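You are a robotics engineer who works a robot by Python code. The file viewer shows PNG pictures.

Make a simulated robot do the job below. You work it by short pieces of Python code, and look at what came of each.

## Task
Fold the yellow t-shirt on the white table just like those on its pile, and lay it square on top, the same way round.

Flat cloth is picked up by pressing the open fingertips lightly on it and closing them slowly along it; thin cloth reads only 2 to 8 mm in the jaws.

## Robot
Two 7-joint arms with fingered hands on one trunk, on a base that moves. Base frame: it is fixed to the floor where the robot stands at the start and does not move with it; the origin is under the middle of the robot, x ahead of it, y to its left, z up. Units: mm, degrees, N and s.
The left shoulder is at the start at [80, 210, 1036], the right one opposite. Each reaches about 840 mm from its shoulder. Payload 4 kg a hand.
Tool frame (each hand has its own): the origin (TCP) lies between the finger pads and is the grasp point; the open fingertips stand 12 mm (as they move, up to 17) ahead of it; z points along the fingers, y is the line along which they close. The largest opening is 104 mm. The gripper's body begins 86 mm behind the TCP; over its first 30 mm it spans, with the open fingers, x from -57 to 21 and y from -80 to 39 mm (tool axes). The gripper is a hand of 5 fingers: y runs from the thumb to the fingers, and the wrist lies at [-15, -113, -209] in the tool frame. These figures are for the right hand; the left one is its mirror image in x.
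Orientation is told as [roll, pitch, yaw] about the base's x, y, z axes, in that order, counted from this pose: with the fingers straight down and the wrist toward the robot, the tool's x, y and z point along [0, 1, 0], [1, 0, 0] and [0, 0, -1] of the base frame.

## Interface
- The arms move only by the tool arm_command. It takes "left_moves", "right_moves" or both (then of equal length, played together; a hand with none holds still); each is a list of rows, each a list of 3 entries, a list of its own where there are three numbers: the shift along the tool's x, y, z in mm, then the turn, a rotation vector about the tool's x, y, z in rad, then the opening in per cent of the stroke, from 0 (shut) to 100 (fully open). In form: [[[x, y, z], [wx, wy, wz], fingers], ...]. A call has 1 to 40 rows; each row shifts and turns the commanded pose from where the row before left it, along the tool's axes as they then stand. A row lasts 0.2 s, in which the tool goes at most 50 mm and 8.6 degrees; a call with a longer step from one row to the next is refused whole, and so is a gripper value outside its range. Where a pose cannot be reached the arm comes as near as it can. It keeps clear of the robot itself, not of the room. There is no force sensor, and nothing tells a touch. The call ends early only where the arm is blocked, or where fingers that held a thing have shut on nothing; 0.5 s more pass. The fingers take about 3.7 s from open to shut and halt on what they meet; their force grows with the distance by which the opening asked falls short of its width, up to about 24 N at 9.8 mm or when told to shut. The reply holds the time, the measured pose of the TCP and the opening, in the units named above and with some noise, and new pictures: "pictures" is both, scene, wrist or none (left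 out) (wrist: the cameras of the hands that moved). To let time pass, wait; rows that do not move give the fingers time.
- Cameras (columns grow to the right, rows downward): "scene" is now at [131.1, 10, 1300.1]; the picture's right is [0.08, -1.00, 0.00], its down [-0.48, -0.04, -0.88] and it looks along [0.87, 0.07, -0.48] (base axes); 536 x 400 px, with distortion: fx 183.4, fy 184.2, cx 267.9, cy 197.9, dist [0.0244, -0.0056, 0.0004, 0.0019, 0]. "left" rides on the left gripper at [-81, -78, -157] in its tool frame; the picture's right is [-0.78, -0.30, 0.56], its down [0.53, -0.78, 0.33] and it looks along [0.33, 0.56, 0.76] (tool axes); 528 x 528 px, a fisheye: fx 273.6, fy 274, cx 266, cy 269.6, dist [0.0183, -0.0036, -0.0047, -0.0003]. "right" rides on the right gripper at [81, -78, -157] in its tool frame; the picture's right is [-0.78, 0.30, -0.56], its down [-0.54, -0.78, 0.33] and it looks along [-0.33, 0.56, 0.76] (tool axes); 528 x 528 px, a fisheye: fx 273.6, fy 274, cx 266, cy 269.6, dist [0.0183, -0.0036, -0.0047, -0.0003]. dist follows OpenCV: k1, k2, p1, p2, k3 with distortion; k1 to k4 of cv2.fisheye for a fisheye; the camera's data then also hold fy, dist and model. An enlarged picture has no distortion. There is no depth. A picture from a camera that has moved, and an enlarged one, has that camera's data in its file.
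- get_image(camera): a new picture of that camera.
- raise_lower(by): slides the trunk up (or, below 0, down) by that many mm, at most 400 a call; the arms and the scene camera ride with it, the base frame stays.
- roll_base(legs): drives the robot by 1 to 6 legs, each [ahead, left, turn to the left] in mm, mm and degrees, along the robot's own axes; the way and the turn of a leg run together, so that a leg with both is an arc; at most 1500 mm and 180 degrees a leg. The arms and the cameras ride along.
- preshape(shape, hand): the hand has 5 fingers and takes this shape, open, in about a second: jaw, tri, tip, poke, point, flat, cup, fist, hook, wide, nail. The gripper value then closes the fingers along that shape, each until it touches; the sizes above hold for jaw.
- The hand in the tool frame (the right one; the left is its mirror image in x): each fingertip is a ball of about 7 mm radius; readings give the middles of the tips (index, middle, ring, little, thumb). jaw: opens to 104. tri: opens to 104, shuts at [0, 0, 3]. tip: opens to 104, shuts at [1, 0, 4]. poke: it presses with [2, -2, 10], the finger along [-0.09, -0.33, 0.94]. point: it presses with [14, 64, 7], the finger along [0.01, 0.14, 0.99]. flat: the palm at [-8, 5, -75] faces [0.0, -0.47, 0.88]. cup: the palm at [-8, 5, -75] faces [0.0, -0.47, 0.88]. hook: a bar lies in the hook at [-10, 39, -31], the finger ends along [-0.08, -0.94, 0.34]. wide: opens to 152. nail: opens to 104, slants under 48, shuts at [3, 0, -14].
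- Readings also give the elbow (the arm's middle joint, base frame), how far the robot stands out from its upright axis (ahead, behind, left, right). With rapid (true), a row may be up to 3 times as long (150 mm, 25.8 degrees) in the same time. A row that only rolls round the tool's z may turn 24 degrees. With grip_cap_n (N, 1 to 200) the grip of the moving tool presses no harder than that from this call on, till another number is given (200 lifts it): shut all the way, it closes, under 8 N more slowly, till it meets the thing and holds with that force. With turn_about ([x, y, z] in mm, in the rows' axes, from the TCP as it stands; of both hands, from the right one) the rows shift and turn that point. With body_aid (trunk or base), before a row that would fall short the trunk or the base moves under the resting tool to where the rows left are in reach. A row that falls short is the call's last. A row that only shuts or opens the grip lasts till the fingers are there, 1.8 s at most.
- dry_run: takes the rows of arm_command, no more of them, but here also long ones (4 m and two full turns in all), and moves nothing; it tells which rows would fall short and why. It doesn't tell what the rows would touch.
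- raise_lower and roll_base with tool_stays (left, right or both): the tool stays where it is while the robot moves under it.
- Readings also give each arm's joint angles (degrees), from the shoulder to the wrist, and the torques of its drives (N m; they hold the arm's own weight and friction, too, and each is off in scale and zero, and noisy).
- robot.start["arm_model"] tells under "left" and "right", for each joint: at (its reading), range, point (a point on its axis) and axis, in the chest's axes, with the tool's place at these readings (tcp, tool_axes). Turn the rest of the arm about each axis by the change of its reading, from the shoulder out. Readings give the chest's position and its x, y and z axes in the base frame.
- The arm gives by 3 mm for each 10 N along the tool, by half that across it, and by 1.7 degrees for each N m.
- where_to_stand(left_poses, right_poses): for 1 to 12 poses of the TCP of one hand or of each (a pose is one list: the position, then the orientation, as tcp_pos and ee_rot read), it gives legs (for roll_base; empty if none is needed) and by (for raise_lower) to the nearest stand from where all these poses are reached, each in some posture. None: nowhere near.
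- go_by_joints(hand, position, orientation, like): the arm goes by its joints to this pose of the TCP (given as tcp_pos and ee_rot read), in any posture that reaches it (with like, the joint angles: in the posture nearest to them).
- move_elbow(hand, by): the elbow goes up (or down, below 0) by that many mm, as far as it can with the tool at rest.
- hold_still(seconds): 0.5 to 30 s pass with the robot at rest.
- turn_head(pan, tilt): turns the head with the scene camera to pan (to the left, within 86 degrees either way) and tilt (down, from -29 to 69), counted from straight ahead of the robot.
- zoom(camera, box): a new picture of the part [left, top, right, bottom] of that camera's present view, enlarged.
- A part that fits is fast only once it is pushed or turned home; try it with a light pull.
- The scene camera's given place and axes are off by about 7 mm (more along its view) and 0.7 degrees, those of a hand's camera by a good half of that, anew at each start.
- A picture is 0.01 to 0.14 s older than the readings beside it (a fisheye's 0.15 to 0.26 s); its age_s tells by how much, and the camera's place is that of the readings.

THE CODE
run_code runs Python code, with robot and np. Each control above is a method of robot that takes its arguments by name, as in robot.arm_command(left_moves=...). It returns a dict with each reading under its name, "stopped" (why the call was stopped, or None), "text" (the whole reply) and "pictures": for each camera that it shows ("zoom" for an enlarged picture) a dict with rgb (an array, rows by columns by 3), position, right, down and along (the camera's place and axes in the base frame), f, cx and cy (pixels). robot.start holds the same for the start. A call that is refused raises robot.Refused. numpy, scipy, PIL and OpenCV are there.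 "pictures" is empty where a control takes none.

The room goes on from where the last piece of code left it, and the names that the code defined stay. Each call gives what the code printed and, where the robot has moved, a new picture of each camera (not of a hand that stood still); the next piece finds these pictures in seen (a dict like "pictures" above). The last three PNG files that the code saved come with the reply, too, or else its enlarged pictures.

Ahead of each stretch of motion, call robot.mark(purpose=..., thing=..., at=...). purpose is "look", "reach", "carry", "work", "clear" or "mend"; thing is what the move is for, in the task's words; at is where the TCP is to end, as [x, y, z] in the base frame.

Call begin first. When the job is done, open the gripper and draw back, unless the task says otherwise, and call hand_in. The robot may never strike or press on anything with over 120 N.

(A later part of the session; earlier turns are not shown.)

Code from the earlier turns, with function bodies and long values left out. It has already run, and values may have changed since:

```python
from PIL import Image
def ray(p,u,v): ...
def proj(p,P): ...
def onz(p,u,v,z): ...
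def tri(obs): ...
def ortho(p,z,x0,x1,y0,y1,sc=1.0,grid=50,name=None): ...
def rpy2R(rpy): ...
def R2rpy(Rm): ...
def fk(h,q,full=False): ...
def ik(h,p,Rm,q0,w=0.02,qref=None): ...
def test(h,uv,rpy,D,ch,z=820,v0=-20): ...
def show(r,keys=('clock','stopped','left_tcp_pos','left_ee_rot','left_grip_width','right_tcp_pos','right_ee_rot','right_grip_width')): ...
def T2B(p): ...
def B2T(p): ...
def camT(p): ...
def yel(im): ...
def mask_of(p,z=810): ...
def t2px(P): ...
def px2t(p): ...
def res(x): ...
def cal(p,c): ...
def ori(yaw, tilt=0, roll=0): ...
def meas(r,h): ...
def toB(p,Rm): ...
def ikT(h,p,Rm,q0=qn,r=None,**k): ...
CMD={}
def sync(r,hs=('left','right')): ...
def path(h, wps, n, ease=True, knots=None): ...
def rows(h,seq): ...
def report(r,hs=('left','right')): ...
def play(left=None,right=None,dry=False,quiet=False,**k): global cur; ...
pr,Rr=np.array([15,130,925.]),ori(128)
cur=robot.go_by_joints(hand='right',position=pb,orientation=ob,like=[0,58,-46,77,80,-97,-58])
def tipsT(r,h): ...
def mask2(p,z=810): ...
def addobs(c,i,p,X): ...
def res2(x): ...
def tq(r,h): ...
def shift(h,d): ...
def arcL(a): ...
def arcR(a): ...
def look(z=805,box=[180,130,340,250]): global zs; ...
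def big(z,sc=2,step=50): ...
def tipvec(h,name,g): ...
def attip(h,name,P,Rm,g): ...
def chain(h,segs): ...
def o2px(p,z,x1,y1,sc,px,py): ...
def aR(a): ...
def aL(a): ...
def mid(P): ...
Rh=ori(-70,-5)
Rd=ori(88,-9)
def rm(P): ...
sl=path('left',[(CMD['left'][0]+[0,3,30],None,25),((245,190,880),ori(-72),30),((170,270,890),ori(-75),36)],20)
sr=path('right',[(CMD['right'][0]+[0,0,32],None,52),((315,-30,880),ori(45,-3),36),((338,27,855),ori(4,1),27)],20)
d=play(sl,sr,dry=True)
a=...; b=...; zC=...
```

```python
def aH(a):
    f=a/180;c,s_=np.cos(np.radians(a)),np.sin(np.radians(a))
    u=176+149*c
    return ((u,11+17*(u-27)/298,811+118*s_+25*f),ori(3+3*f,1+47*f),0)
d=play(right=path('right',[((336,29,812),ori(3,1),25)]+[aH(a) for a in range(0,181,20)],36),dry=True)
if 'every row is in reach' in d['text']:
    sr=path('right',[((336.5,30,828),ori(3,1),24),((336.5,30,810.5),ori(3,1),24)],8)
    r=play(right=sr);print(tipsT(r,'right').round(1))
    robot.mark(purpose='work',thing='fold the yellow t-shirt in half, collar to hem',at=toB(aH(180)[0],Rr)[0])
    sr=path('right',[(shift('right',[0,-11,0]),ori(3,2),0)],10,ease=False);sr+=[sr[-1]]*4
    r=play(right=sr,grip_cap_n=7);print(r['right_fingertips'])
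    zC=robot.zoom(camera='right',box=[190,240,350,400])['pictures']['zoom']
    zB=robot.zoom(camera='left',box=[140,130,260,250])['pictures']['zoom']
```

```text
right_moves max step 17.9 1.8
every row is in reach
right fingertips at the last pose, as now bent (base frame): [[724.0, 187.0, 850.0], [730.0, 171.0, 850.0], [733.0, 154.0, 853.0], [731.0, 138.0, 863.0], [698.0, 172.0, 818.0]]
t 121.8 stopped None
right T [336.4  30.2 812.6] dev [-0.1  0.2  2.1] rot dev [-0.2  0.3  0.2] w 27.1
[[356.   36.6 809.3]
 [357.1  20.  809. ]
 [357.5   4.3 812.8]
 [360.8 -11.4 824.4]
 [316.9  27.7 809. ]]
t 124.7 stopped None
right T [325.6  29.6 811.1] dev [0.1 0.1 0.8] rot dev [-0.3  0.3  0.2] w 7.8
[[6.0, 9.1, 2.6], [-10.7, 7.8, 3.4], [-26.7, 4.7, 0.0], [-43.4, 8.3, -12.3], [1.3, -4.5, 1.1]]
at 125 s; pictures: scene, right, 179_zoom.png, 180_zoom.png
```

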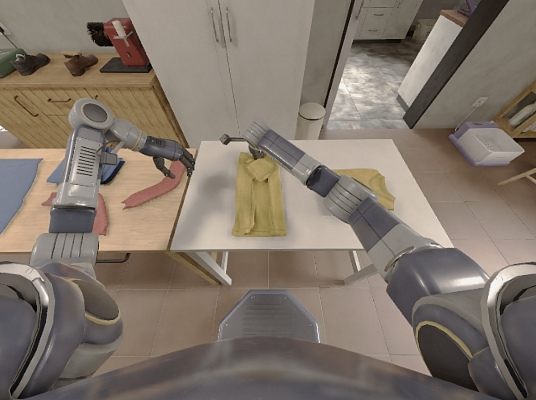

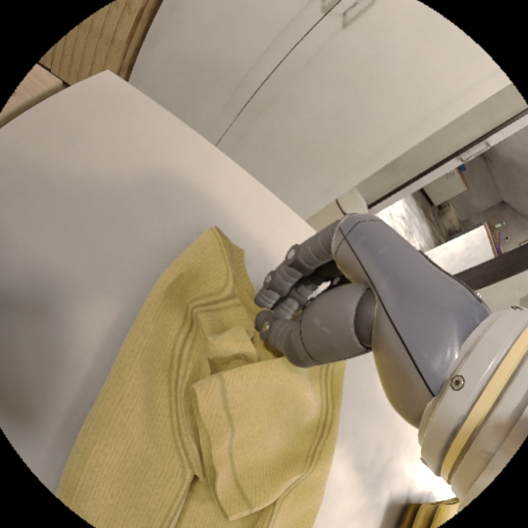

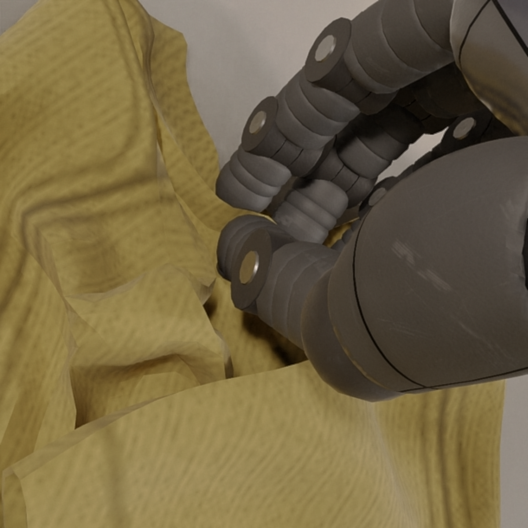

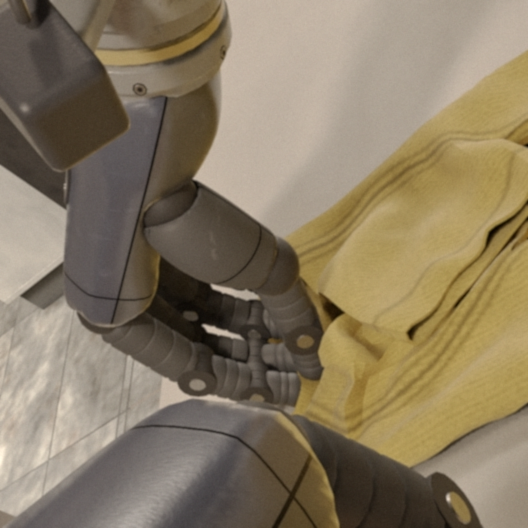

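```python
A=[12,25,40,55,70]
sr=path('right',[aH(a) for a in A],12,knots=np.r_[0,A]/70)
r=play(right=sr);print(r['right_fingertips'])
a=look();Image.fromarray(a).save('o1.png')
zB=robot.zoom(camera='left',box=[150,20,440,260])['pictures']['zoom'];Image.fromarray(zB['rgb']).save('o2.png')
```

```text
t 127.5 stopped None
right T [227.1  22.3 932.2] dev [ 0.1 -0.1  0.6] rot dev [-0.2  0.6 -0.2] w 6.9
[[4.6, 8.7, 3.0], [-10.7, 7.8, 3.4], [-26.7, 4.7, 0.0], [-42.1, 7.2, -11.9], [0.0, -4.7, 1.3]]
at 128 s; pictures: scene, right, o1.png, o2.png
```

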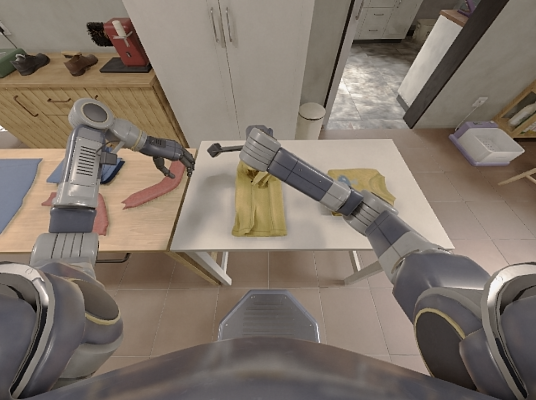

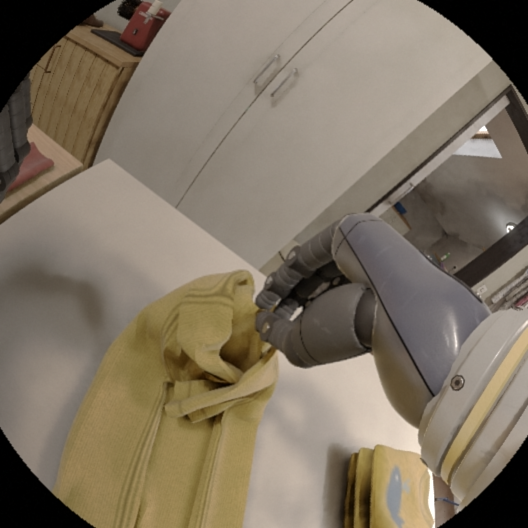

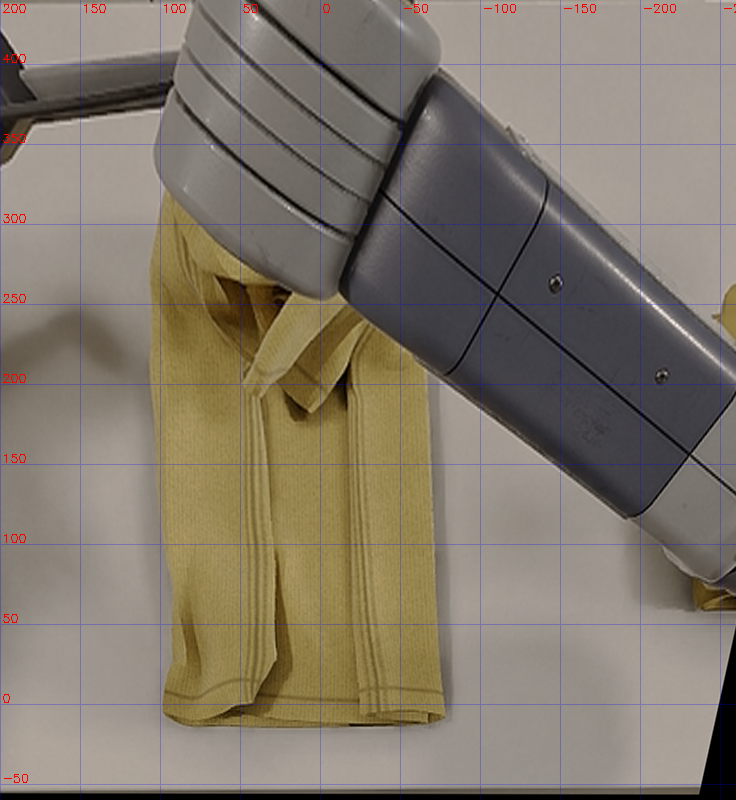

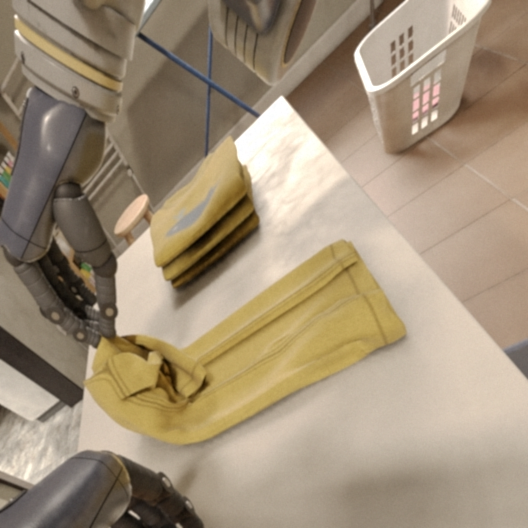

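```python
A=[90,110,130,148]
sr=path('right',[aH(a) for a in A],11,knots=(np.r_[70,A]-70)/78)
r=play(right=sr);print(r['right_fingertips'])
a=look();Image.fromarray(a).save('o1.png')
zB=robot.zoom(camera='left',box=[230,30,440,240])['pictures']['zoom'];Image.fromarray(big(zB)).save('o2.png')
```

```text
t 130.5 stopped None
right T [ 50.   11.8 895.3] dev [ 0.4 -0.5  1.2] rot dev [-0.2  0.2 -0.1] w 6.9
[[4.6, 8.7, 3.0], [-10.7, 7.8, 3.4], [-26.7, 4.7, 0.0], [-42.1, 7.2, -11.9], [0.0, -4.7, 1.3]]
at 131 s; pictures: scene, right, o1.png, o2.png
```

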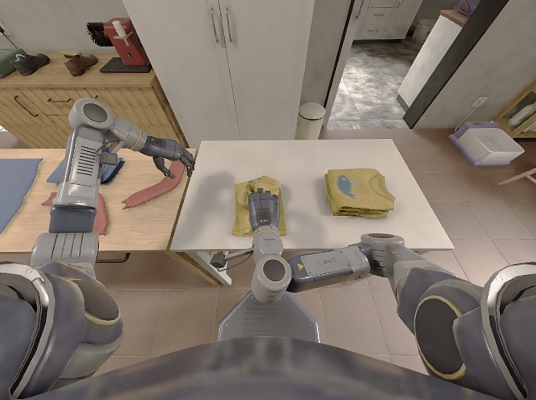

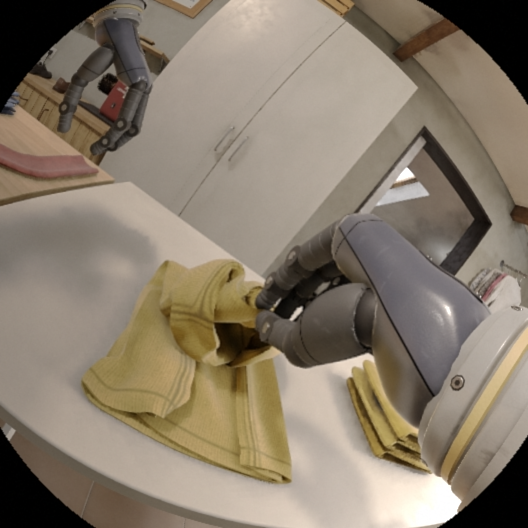

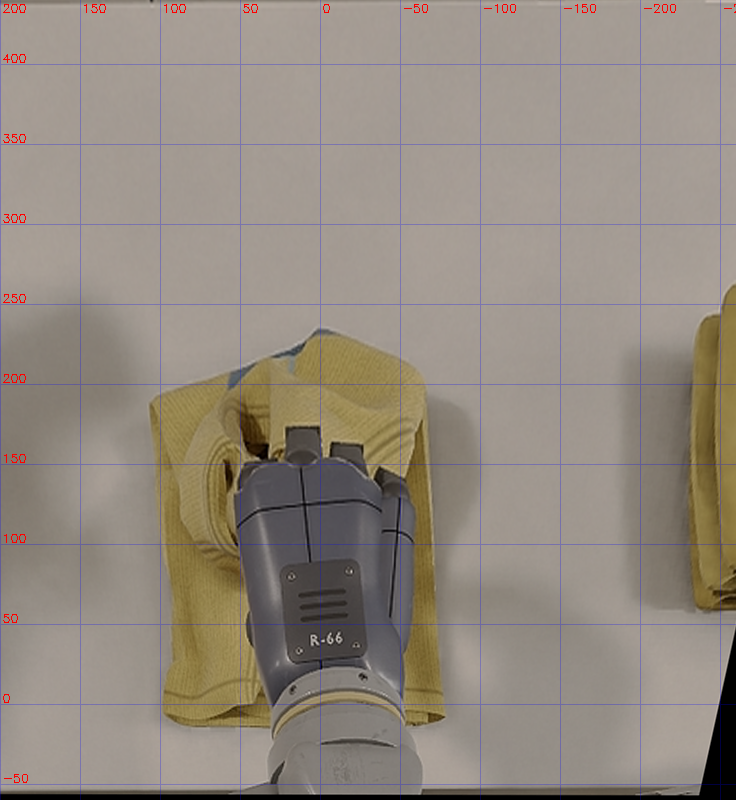

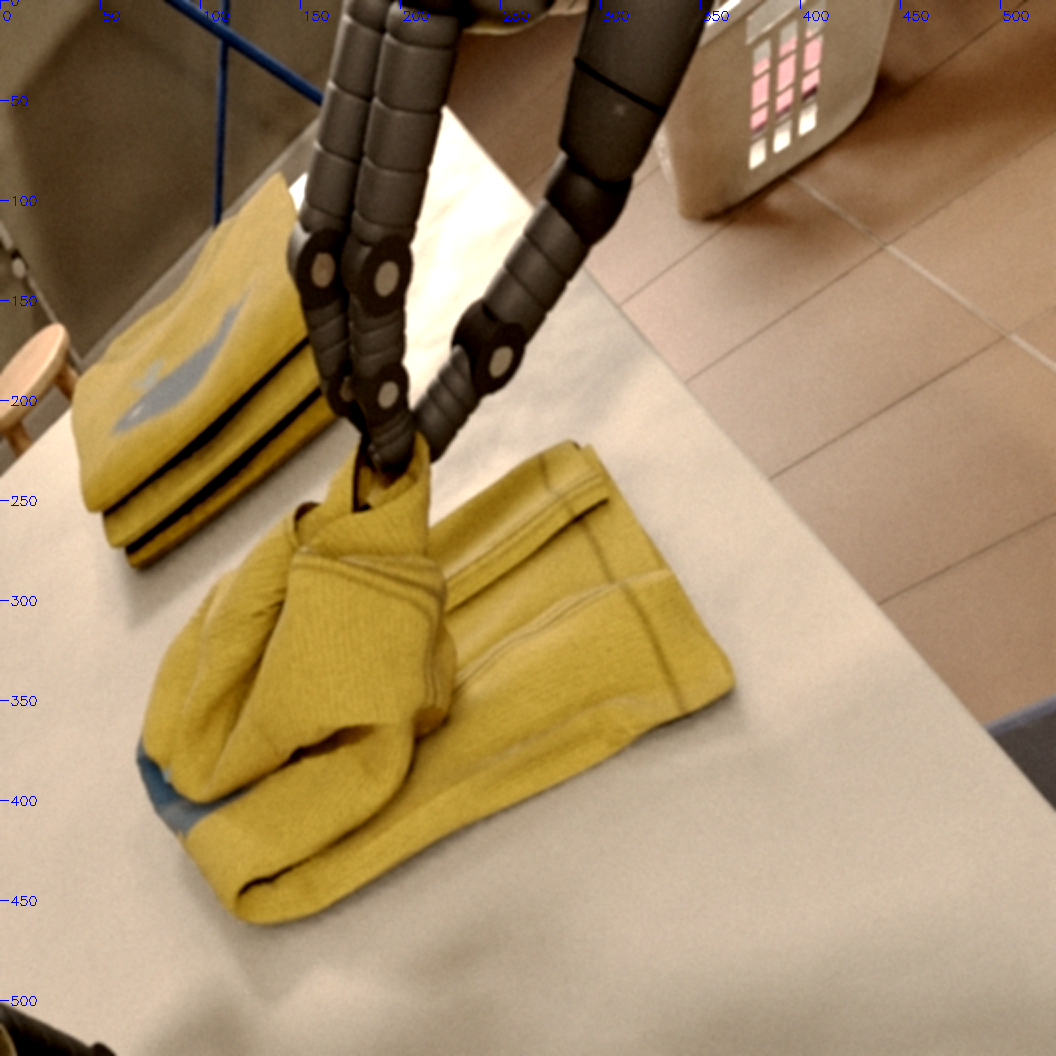

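```python
sr=path('right',[((32,11,866),ori(5,45),0),((20,11,838),ori(5,47),0)],8)
r=play(right=sr);print(r['right_fingertips'])
a=look();Image.fromarray(a).save('o1.png')
zB=robot.zoom(camera='left',box=[270,40,440,210])['pictures']['zoom'];Image.fromarray(big(zB)).save('o2.png')
zC=robot.zoom(camera='right',box=[90,220,330,460])['pictures']['zoom'];Image.fromarray(big(zC)).save('o3.png')
```

```text
t 133.0 stopped None
right T [ 19.9  10.7 839.2] dev [-0.1 -0.3  1.2] rot dev [-0.3  0.3  0. ] w 6.9
[[4.6, 8.7, 3.0], [-10.7, 7.8, 3.4], [-26.7, 4.7, 0.0], [-42.1, 7.2, -11.9], [0.0, -4.7, 1.3]]
at 135 s; pictures: scene, right, o1.png, o2.png, o3.png
```

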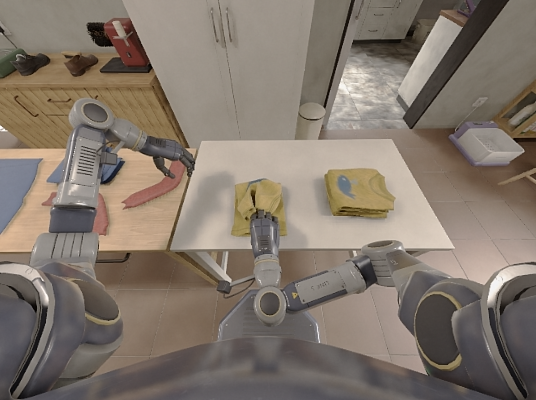

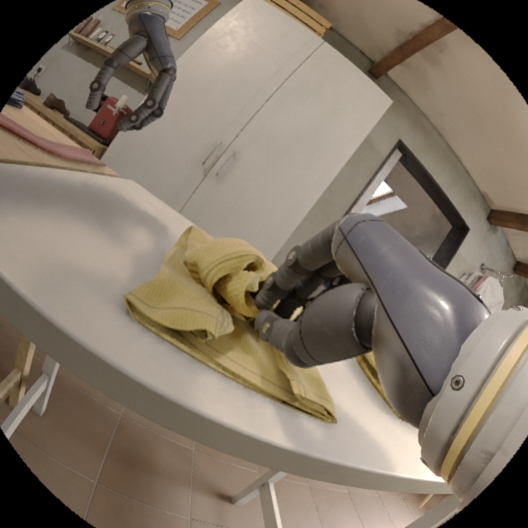

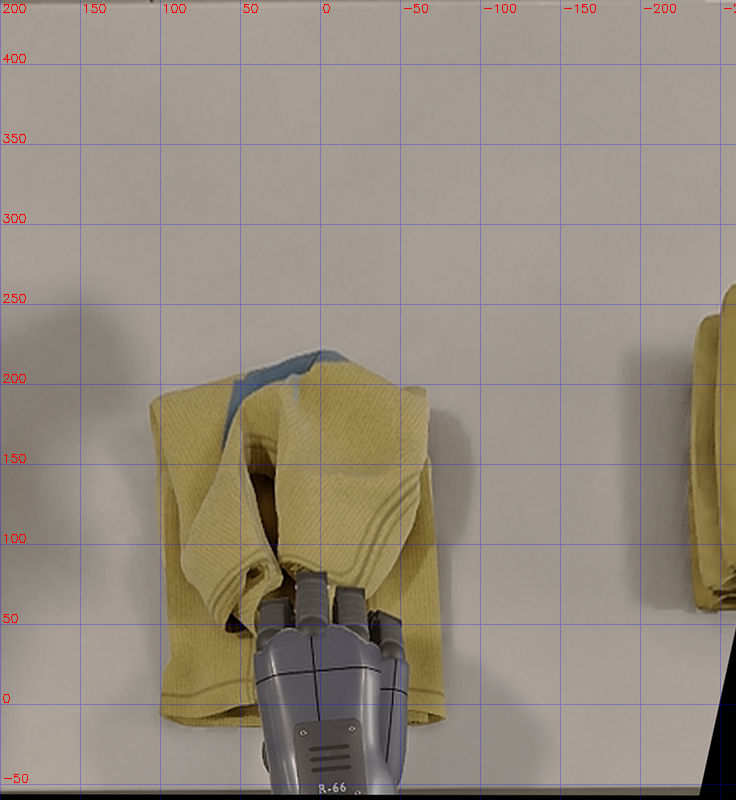

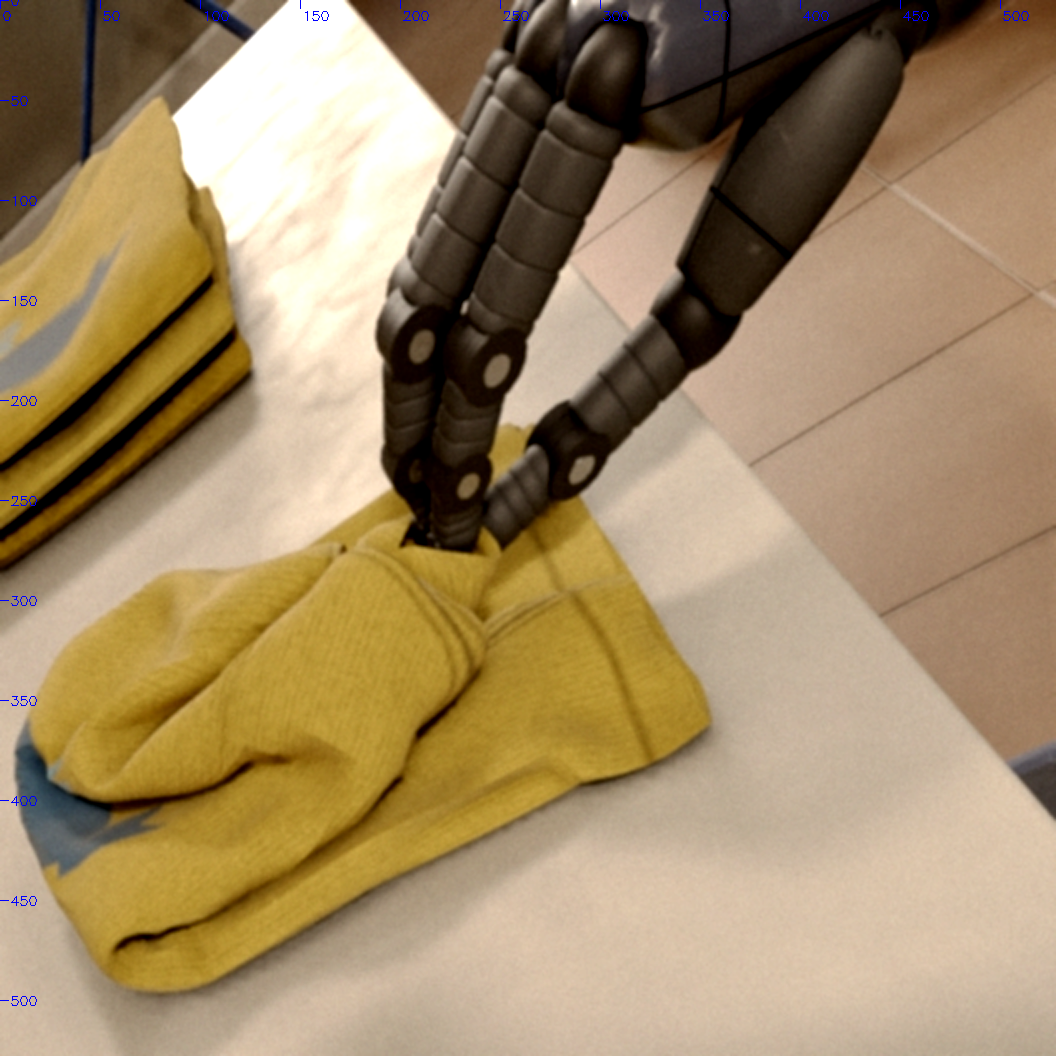

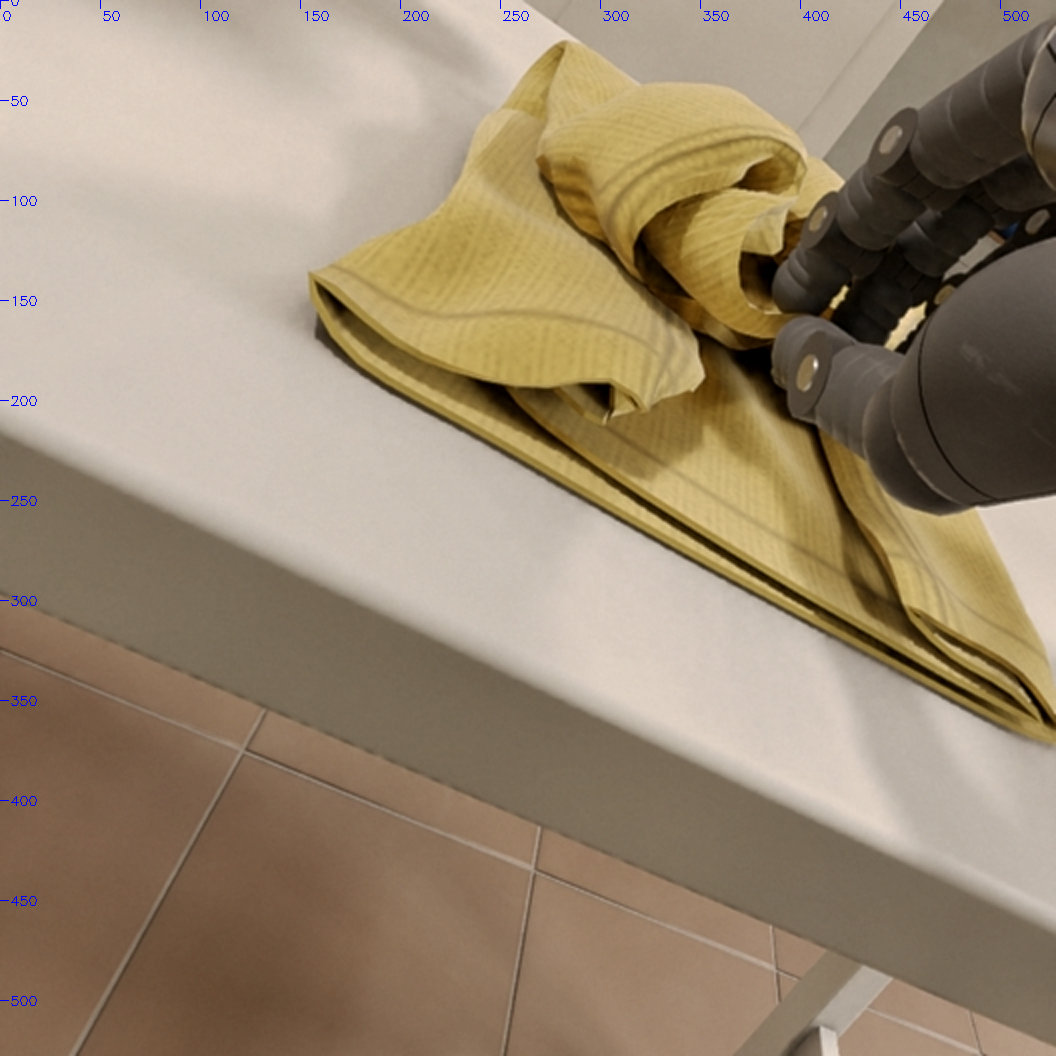

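```python
robot.mark(purpose='clear',thing='collar of the yellow t-shirt',at=toB([0,-90,915],Rr)[0])
sr=chain('right',[([(shift('right',[0,-4,0]),None,18)],5,dict(ease=False)),
                  ([((-12,9,842),ori(6,45),22),((-28,-10,875),ori(15,32),26),((0,-95,915),ori(45,8),30)],15,{})])
d=play(right=sr,dry=True)
if 'every row is in reach' in d['text']:
    r=play(right=sr)
    zA=robot.zoom(camera='scene',box=[215,168,311,240])['pictures']['zoom'];Image.fromarray(big(zA)).save('o1.png')
    zB=robot.zoom(camera='left',box=[280,70,430,220])['pictures']['zoom'];Image.fromarray(big(zB)).save('o2.png')
    zC=robot.zoom(camera='right',box=[70,150,290,370])['pictures']['zoom'];Image.fromarray(big(zC)).save('o3.png')
```

```text
right_moves max step 14.2 5.4
right hand would fall short: row 15, 16, 17, 18, 19, 20 (row 15: the arm would meet the robot's body; short by 9.0 mm and 4.0 degrees; another posture of the arm reaches the last pose; with body_aid the robot looks for a place from which the rows are in reach)
right fingertips at the last pose, as now bent (base frame): [[709.0, 77.0, 915.0], [722.0, 68.0, 915.0], [733.0, 57.0, 917.0], [746.0, 49.0, 929.0], [705.0, 63.0, 915.0]]
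at 135 s; pictures: scene
```

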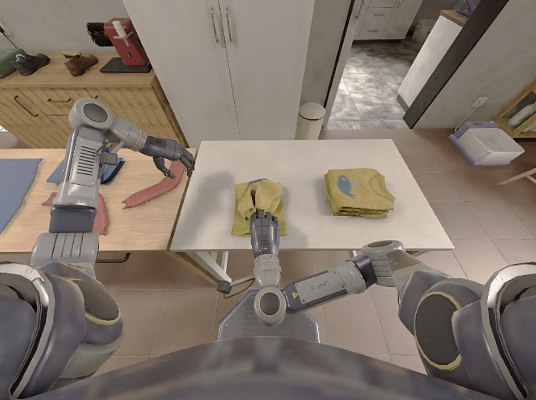

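```python
print(cur['right_joint angles'],B2T(cur['right_elbow']))
sr=chain('right',[([(shift('right',[0,-4,0]),None,18)],5,dict(ease=False)),
                  ([((-8,8,843),ori(10,44),22),((-12,-25,872),ori(38,34),26),((20,-110,910),ori(70,12),30)],16,{})])
d=play(right=sr,dry=True)
if 'every row is in reach' in d['text']:
    r=play(right=sr)
    zA=robot.zoom(camera='scene',box=[215,168,311,240])['pictures']['zoom'];Image.fromarray(big(zA)).save('o1.png')
    zB=robot.zoom(camera='left',box=[280,70,430,220])['pictures']['zoom'];Image.fromarray(big(zB)).save('o2.png')
    zC=robot.zoom(camera='right',box=[170,170,370,370])['pictures']['zoom'];Image.fromarray(big(zC)).save('o3.png')
```

```text
[23.2, 31.2, -126.3, 109.0, -58.9, -101.9, 91.7] [-113.94275809 -309.37040563  886.        ]
right_moves max step 14.4 6.2
every row is in reach
right fingertips at the last pose, as now bent (base frame): [[727.0, 66.0, 910.0], [743.0, 63.0, 910.0], [758.0, 58.0, 912.0], [773.0, 56.0, 924.0], [730.0, 52.0, 909.0]]
t 145.9 stopped None
right T [  20.5 -111.4  911.5] dev [ 0.5 -1.4  1.5] rot dev [0.1 0.4 0.2] w 30.2
at 146 s; pictures: scene, right, o1.png, o2.png, o3.png
```

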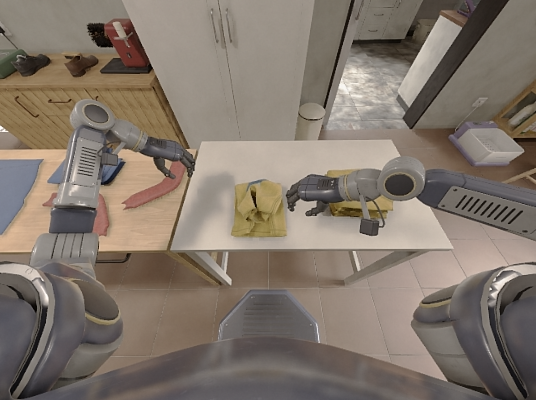

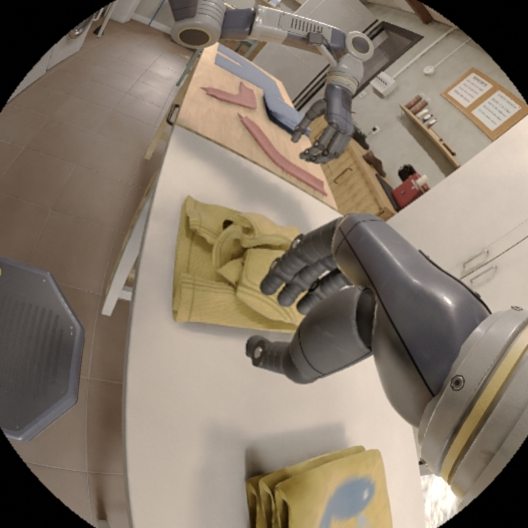

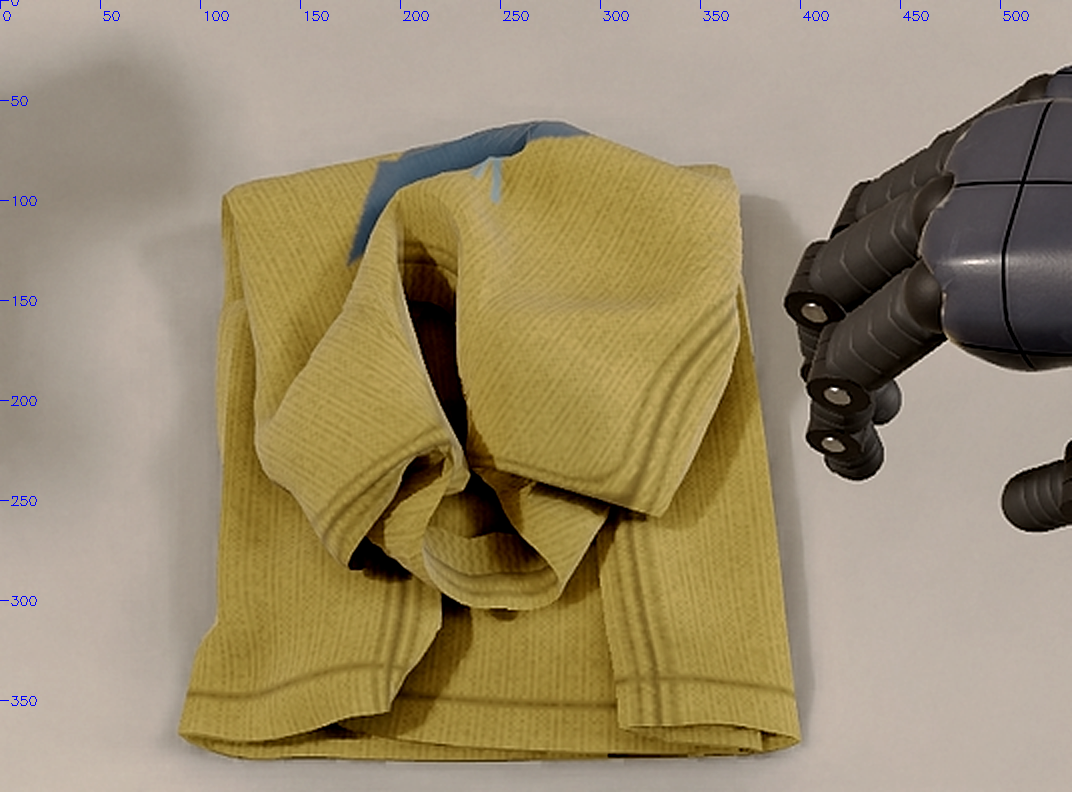

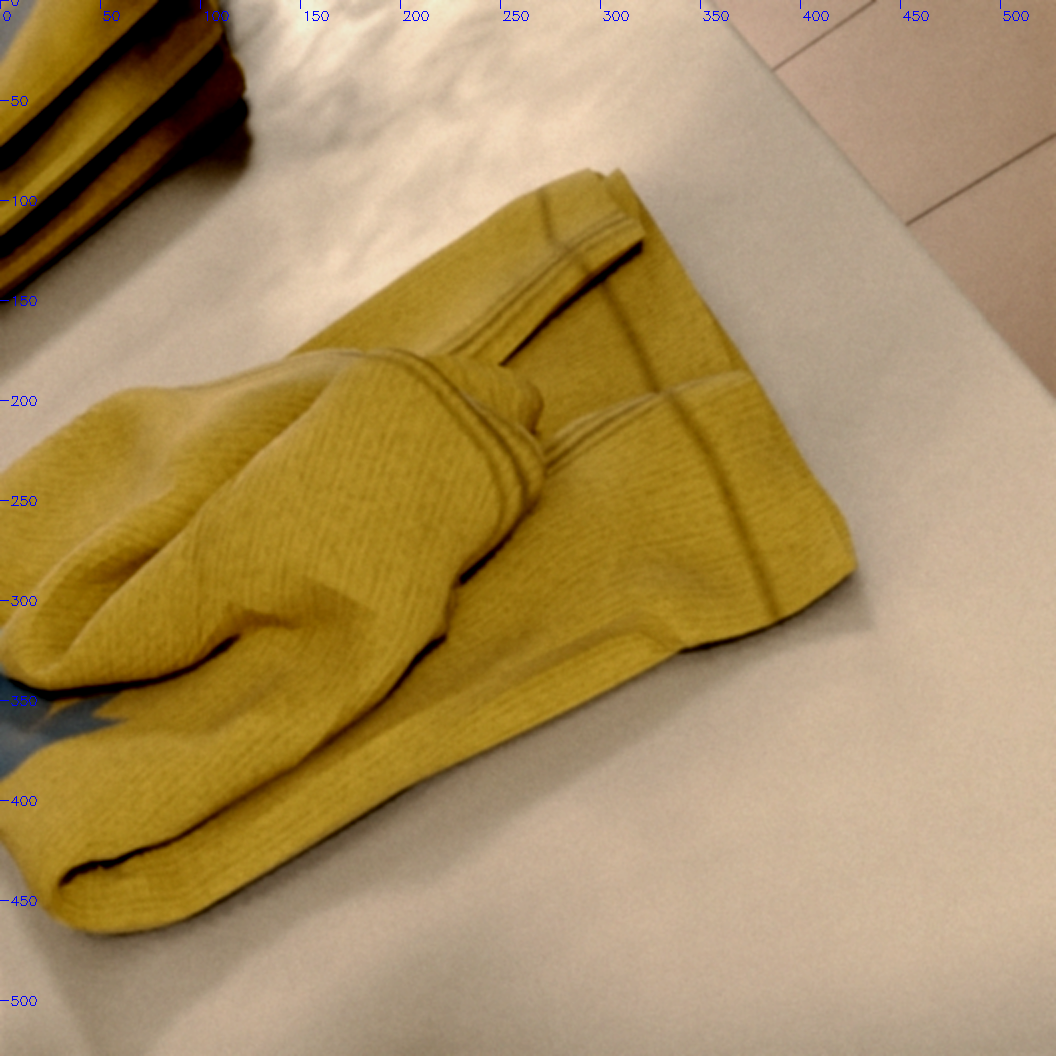

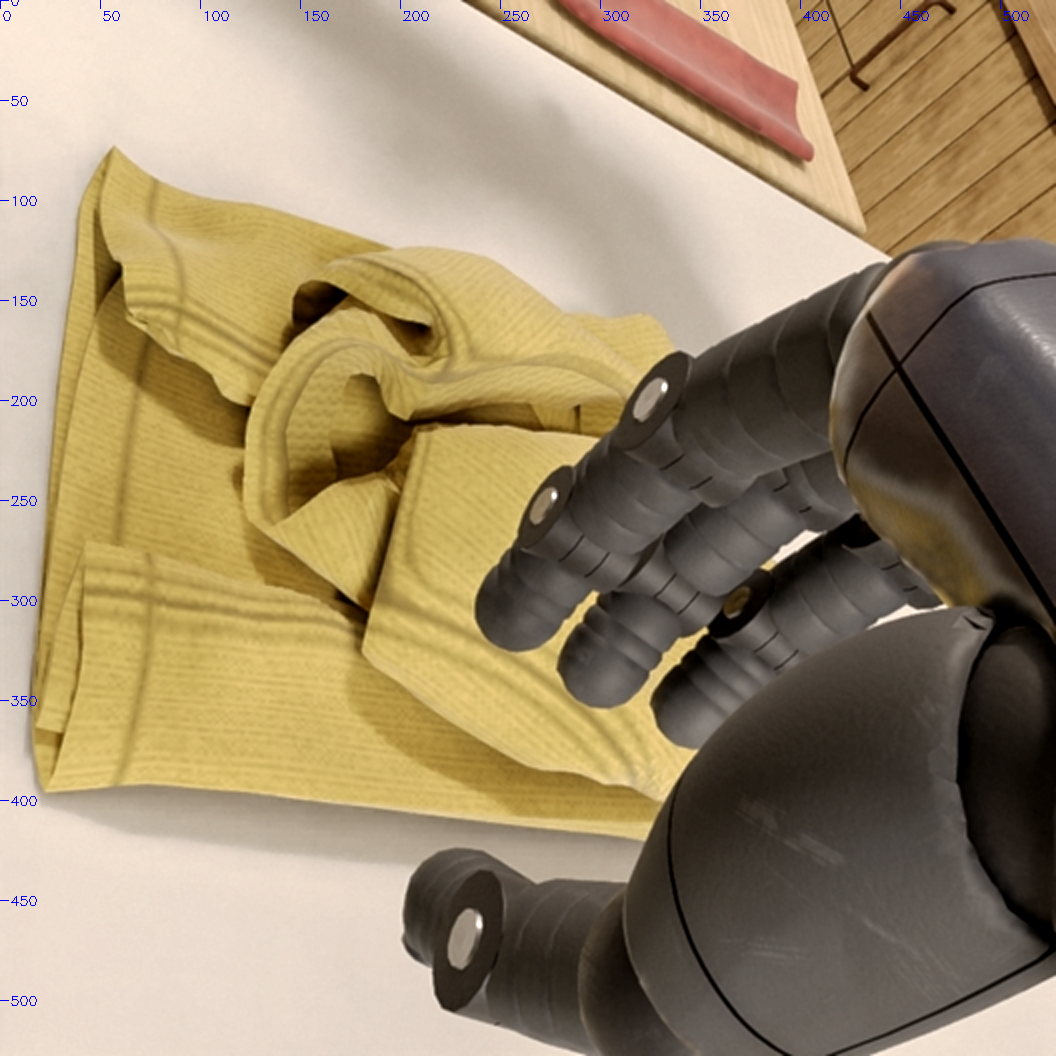

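```python
A_,B_,C_=cal(zA,'scene'),cal(zB,'left'),cal(zC,'right')
for n,a,b,c in [('R corner',(328,257),None,(182,327)),('R sh inner',(242,234),None,(208,215)),('R seam bend',(305,245),None,(202,285)),('L corner low',(172,283),(272,232),(147,160)),('L sh top',(215,228),(195,177),(214,156)),('L neck pt',(232,244),None,(203,208)),('R neck pt',(266,242),None,(193,241)),('collar front',(245,303),None,(123,235)),
                ('hem L',(90,367),(428,283),(57,74)),('hem R',(400,370),(309,85),(22,396)),('L flap corner',(195,355),(375,187),(65,158)),('R flap corner',(310,362),(320,120),(43,271)),('fold L',(114,98),(30,443),None),('nose top',(270,61),None,None)]:
    ob=[(P,*q) for P,q in((A_,a),(B_,b),(C_,c)) if q]
    if len(ob)>1:print(n,tri(ob))
print(cur['right_joint angles'],B2T(cur['right_elbow']),cur['left_joint angles'],B2T(cur['left_elbow']))
zC2=robot.zoom(camera='right',box=[200,205,290,295])['pictures']['zoom'];Image.fromarray(big(zC2)).save('o1.png')
zA2=robot.zoom(camera='scene',box=[235,200,280,232])['pictures']['zoom'];Image.fromarray(big(zA2)).save('o2.png')
```

```text
R corner (array([ 61.2, -38.8, 812. ]), [0.4, 0.4])
R sh inner (array([ 63.2,  12.4, 836.8]), [0.3, 0.3])
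R seam bend (array([ 60.8, -24.9, 829.6]), [1.3, 1.3])
L corner low (array([ 35.8,  48.9, 826.3]), [4.0, 2.4, 3.7])
L sh top (array([ 54.5,  27.8, 858.8]), [1.4, 1.4, 1.9])
L neck pt (array([ 60.3,  18. , 833.9]), [2.2, 2.2])
R neck pt (array([ 59.3,  -1.4, 830.9]), [1.3, 1.3])
collar front (array([ 34.7,  11.4, 802.8]), [0.1, 0.1])
hem L (array([ -8. ,  98.7, 808.2]), [0.1, 0.1, 0.1])
hem R (array([ -9.4, -78.9, 799.7]), [2.4, 5.0, 2.6])
L flap corner (array([ -4.8,  38.2, 814.3]), [1.3, 3.8, 2.8])
R flap corner (array([ -6.4, -27.4, 810.8]), [0.2, 0.6, 0.6])
fold L (array([165. ,  98.2, 832.9]), [0.8, 0.8])
[69.2, 89.7, -102.1, 123.9, 103.8, -33.9, -27.3] [-171.68914498 -516.71156122 1142.        ] [52.7, 58.2, -49.3, 74.6, 80.6, -99.6, -64.0] [-119.45600305  396.68030369  970.        ]
at 146 s; pictures: o1.png, o2.png
```

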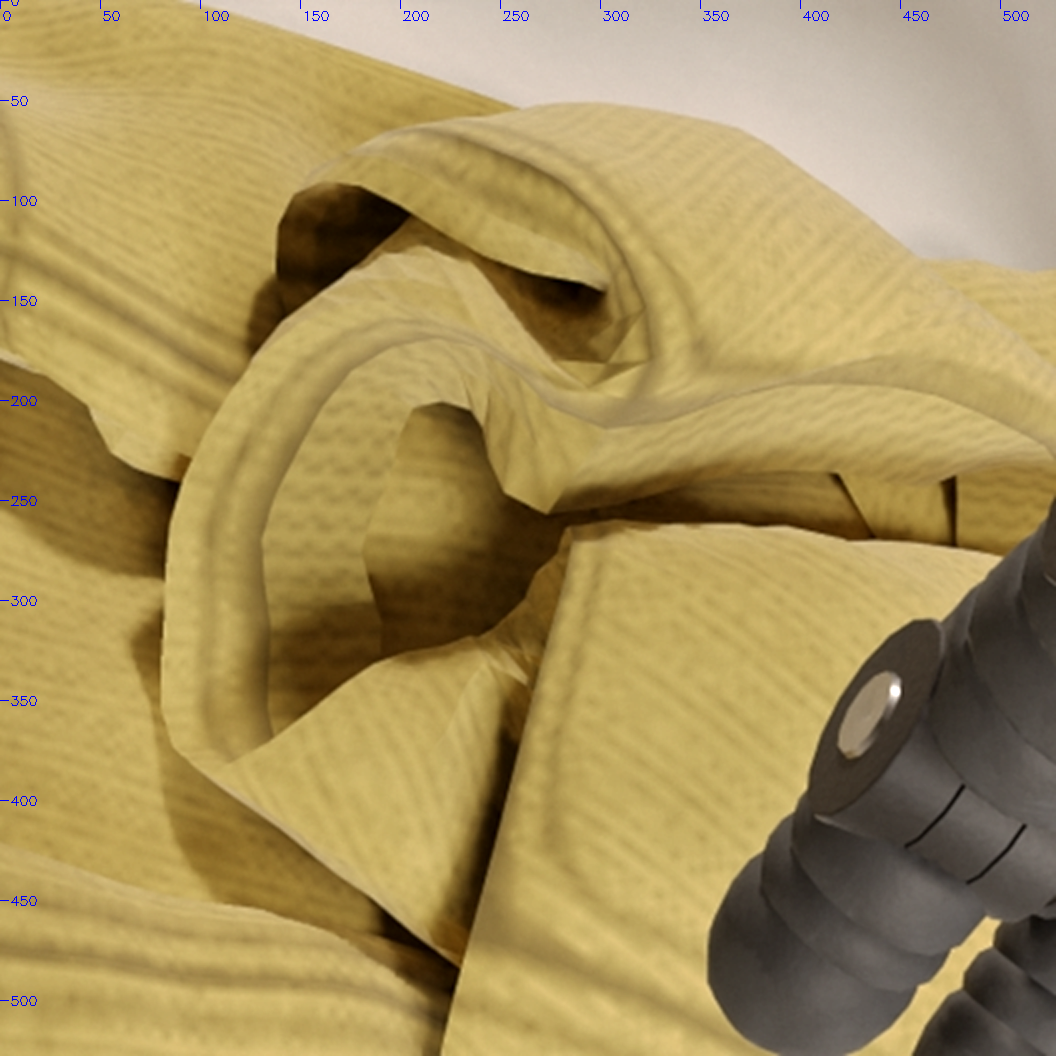

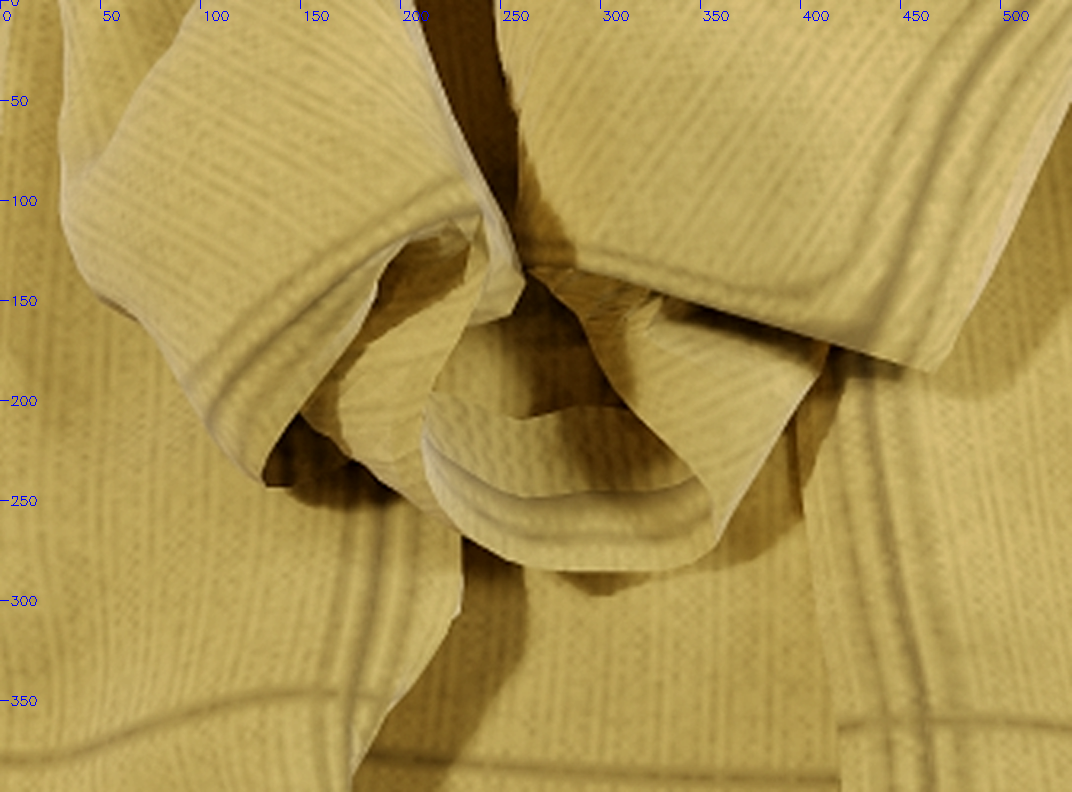

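```python
robot.mark(purpose='mend',thing='bunched shoulders of the yellow t-shirt',at=toB([68,32,850],Rr)[0])
sl=path('left',[((100,150,915),ori(-82,8),32),((68,48,900),ori(-88,14),32)],14)
d=play(sl,dry=True)
if 'every row is in reach' in d['text']:
    r=play(sl)
    zB=robot.zoom(camera='left',box=[220,240,380,400])['pictures']['zoom'];Image.fromarray(big(zB)).save('o2.png')
    zC=robot.zoom(camera='right',box=[190,170,320,300])['pictures']['zoom'];Image.fromarray(big(zC)).save('o3.png')
```

```text
left_moves max step 23.0 1.8
every row is in reach
left fingertips at the last pose, as now bent (base frame): [[740.0, 194.0, 903.0], [758.0, 200.0, 903.0], [773.0, 204.0, 907.0], [787.0, 209.0, 919.0], [733.0, 245.0, 891.0]]
t 149.8 stopped None
left T [ 65.9  48.  900.3] dev [-2.1  0.   0.3] rot dev [-0.1  0.1 -0.1] w 33.6
at 150 s; pictures: scene, left, o2.png, o3.png
```

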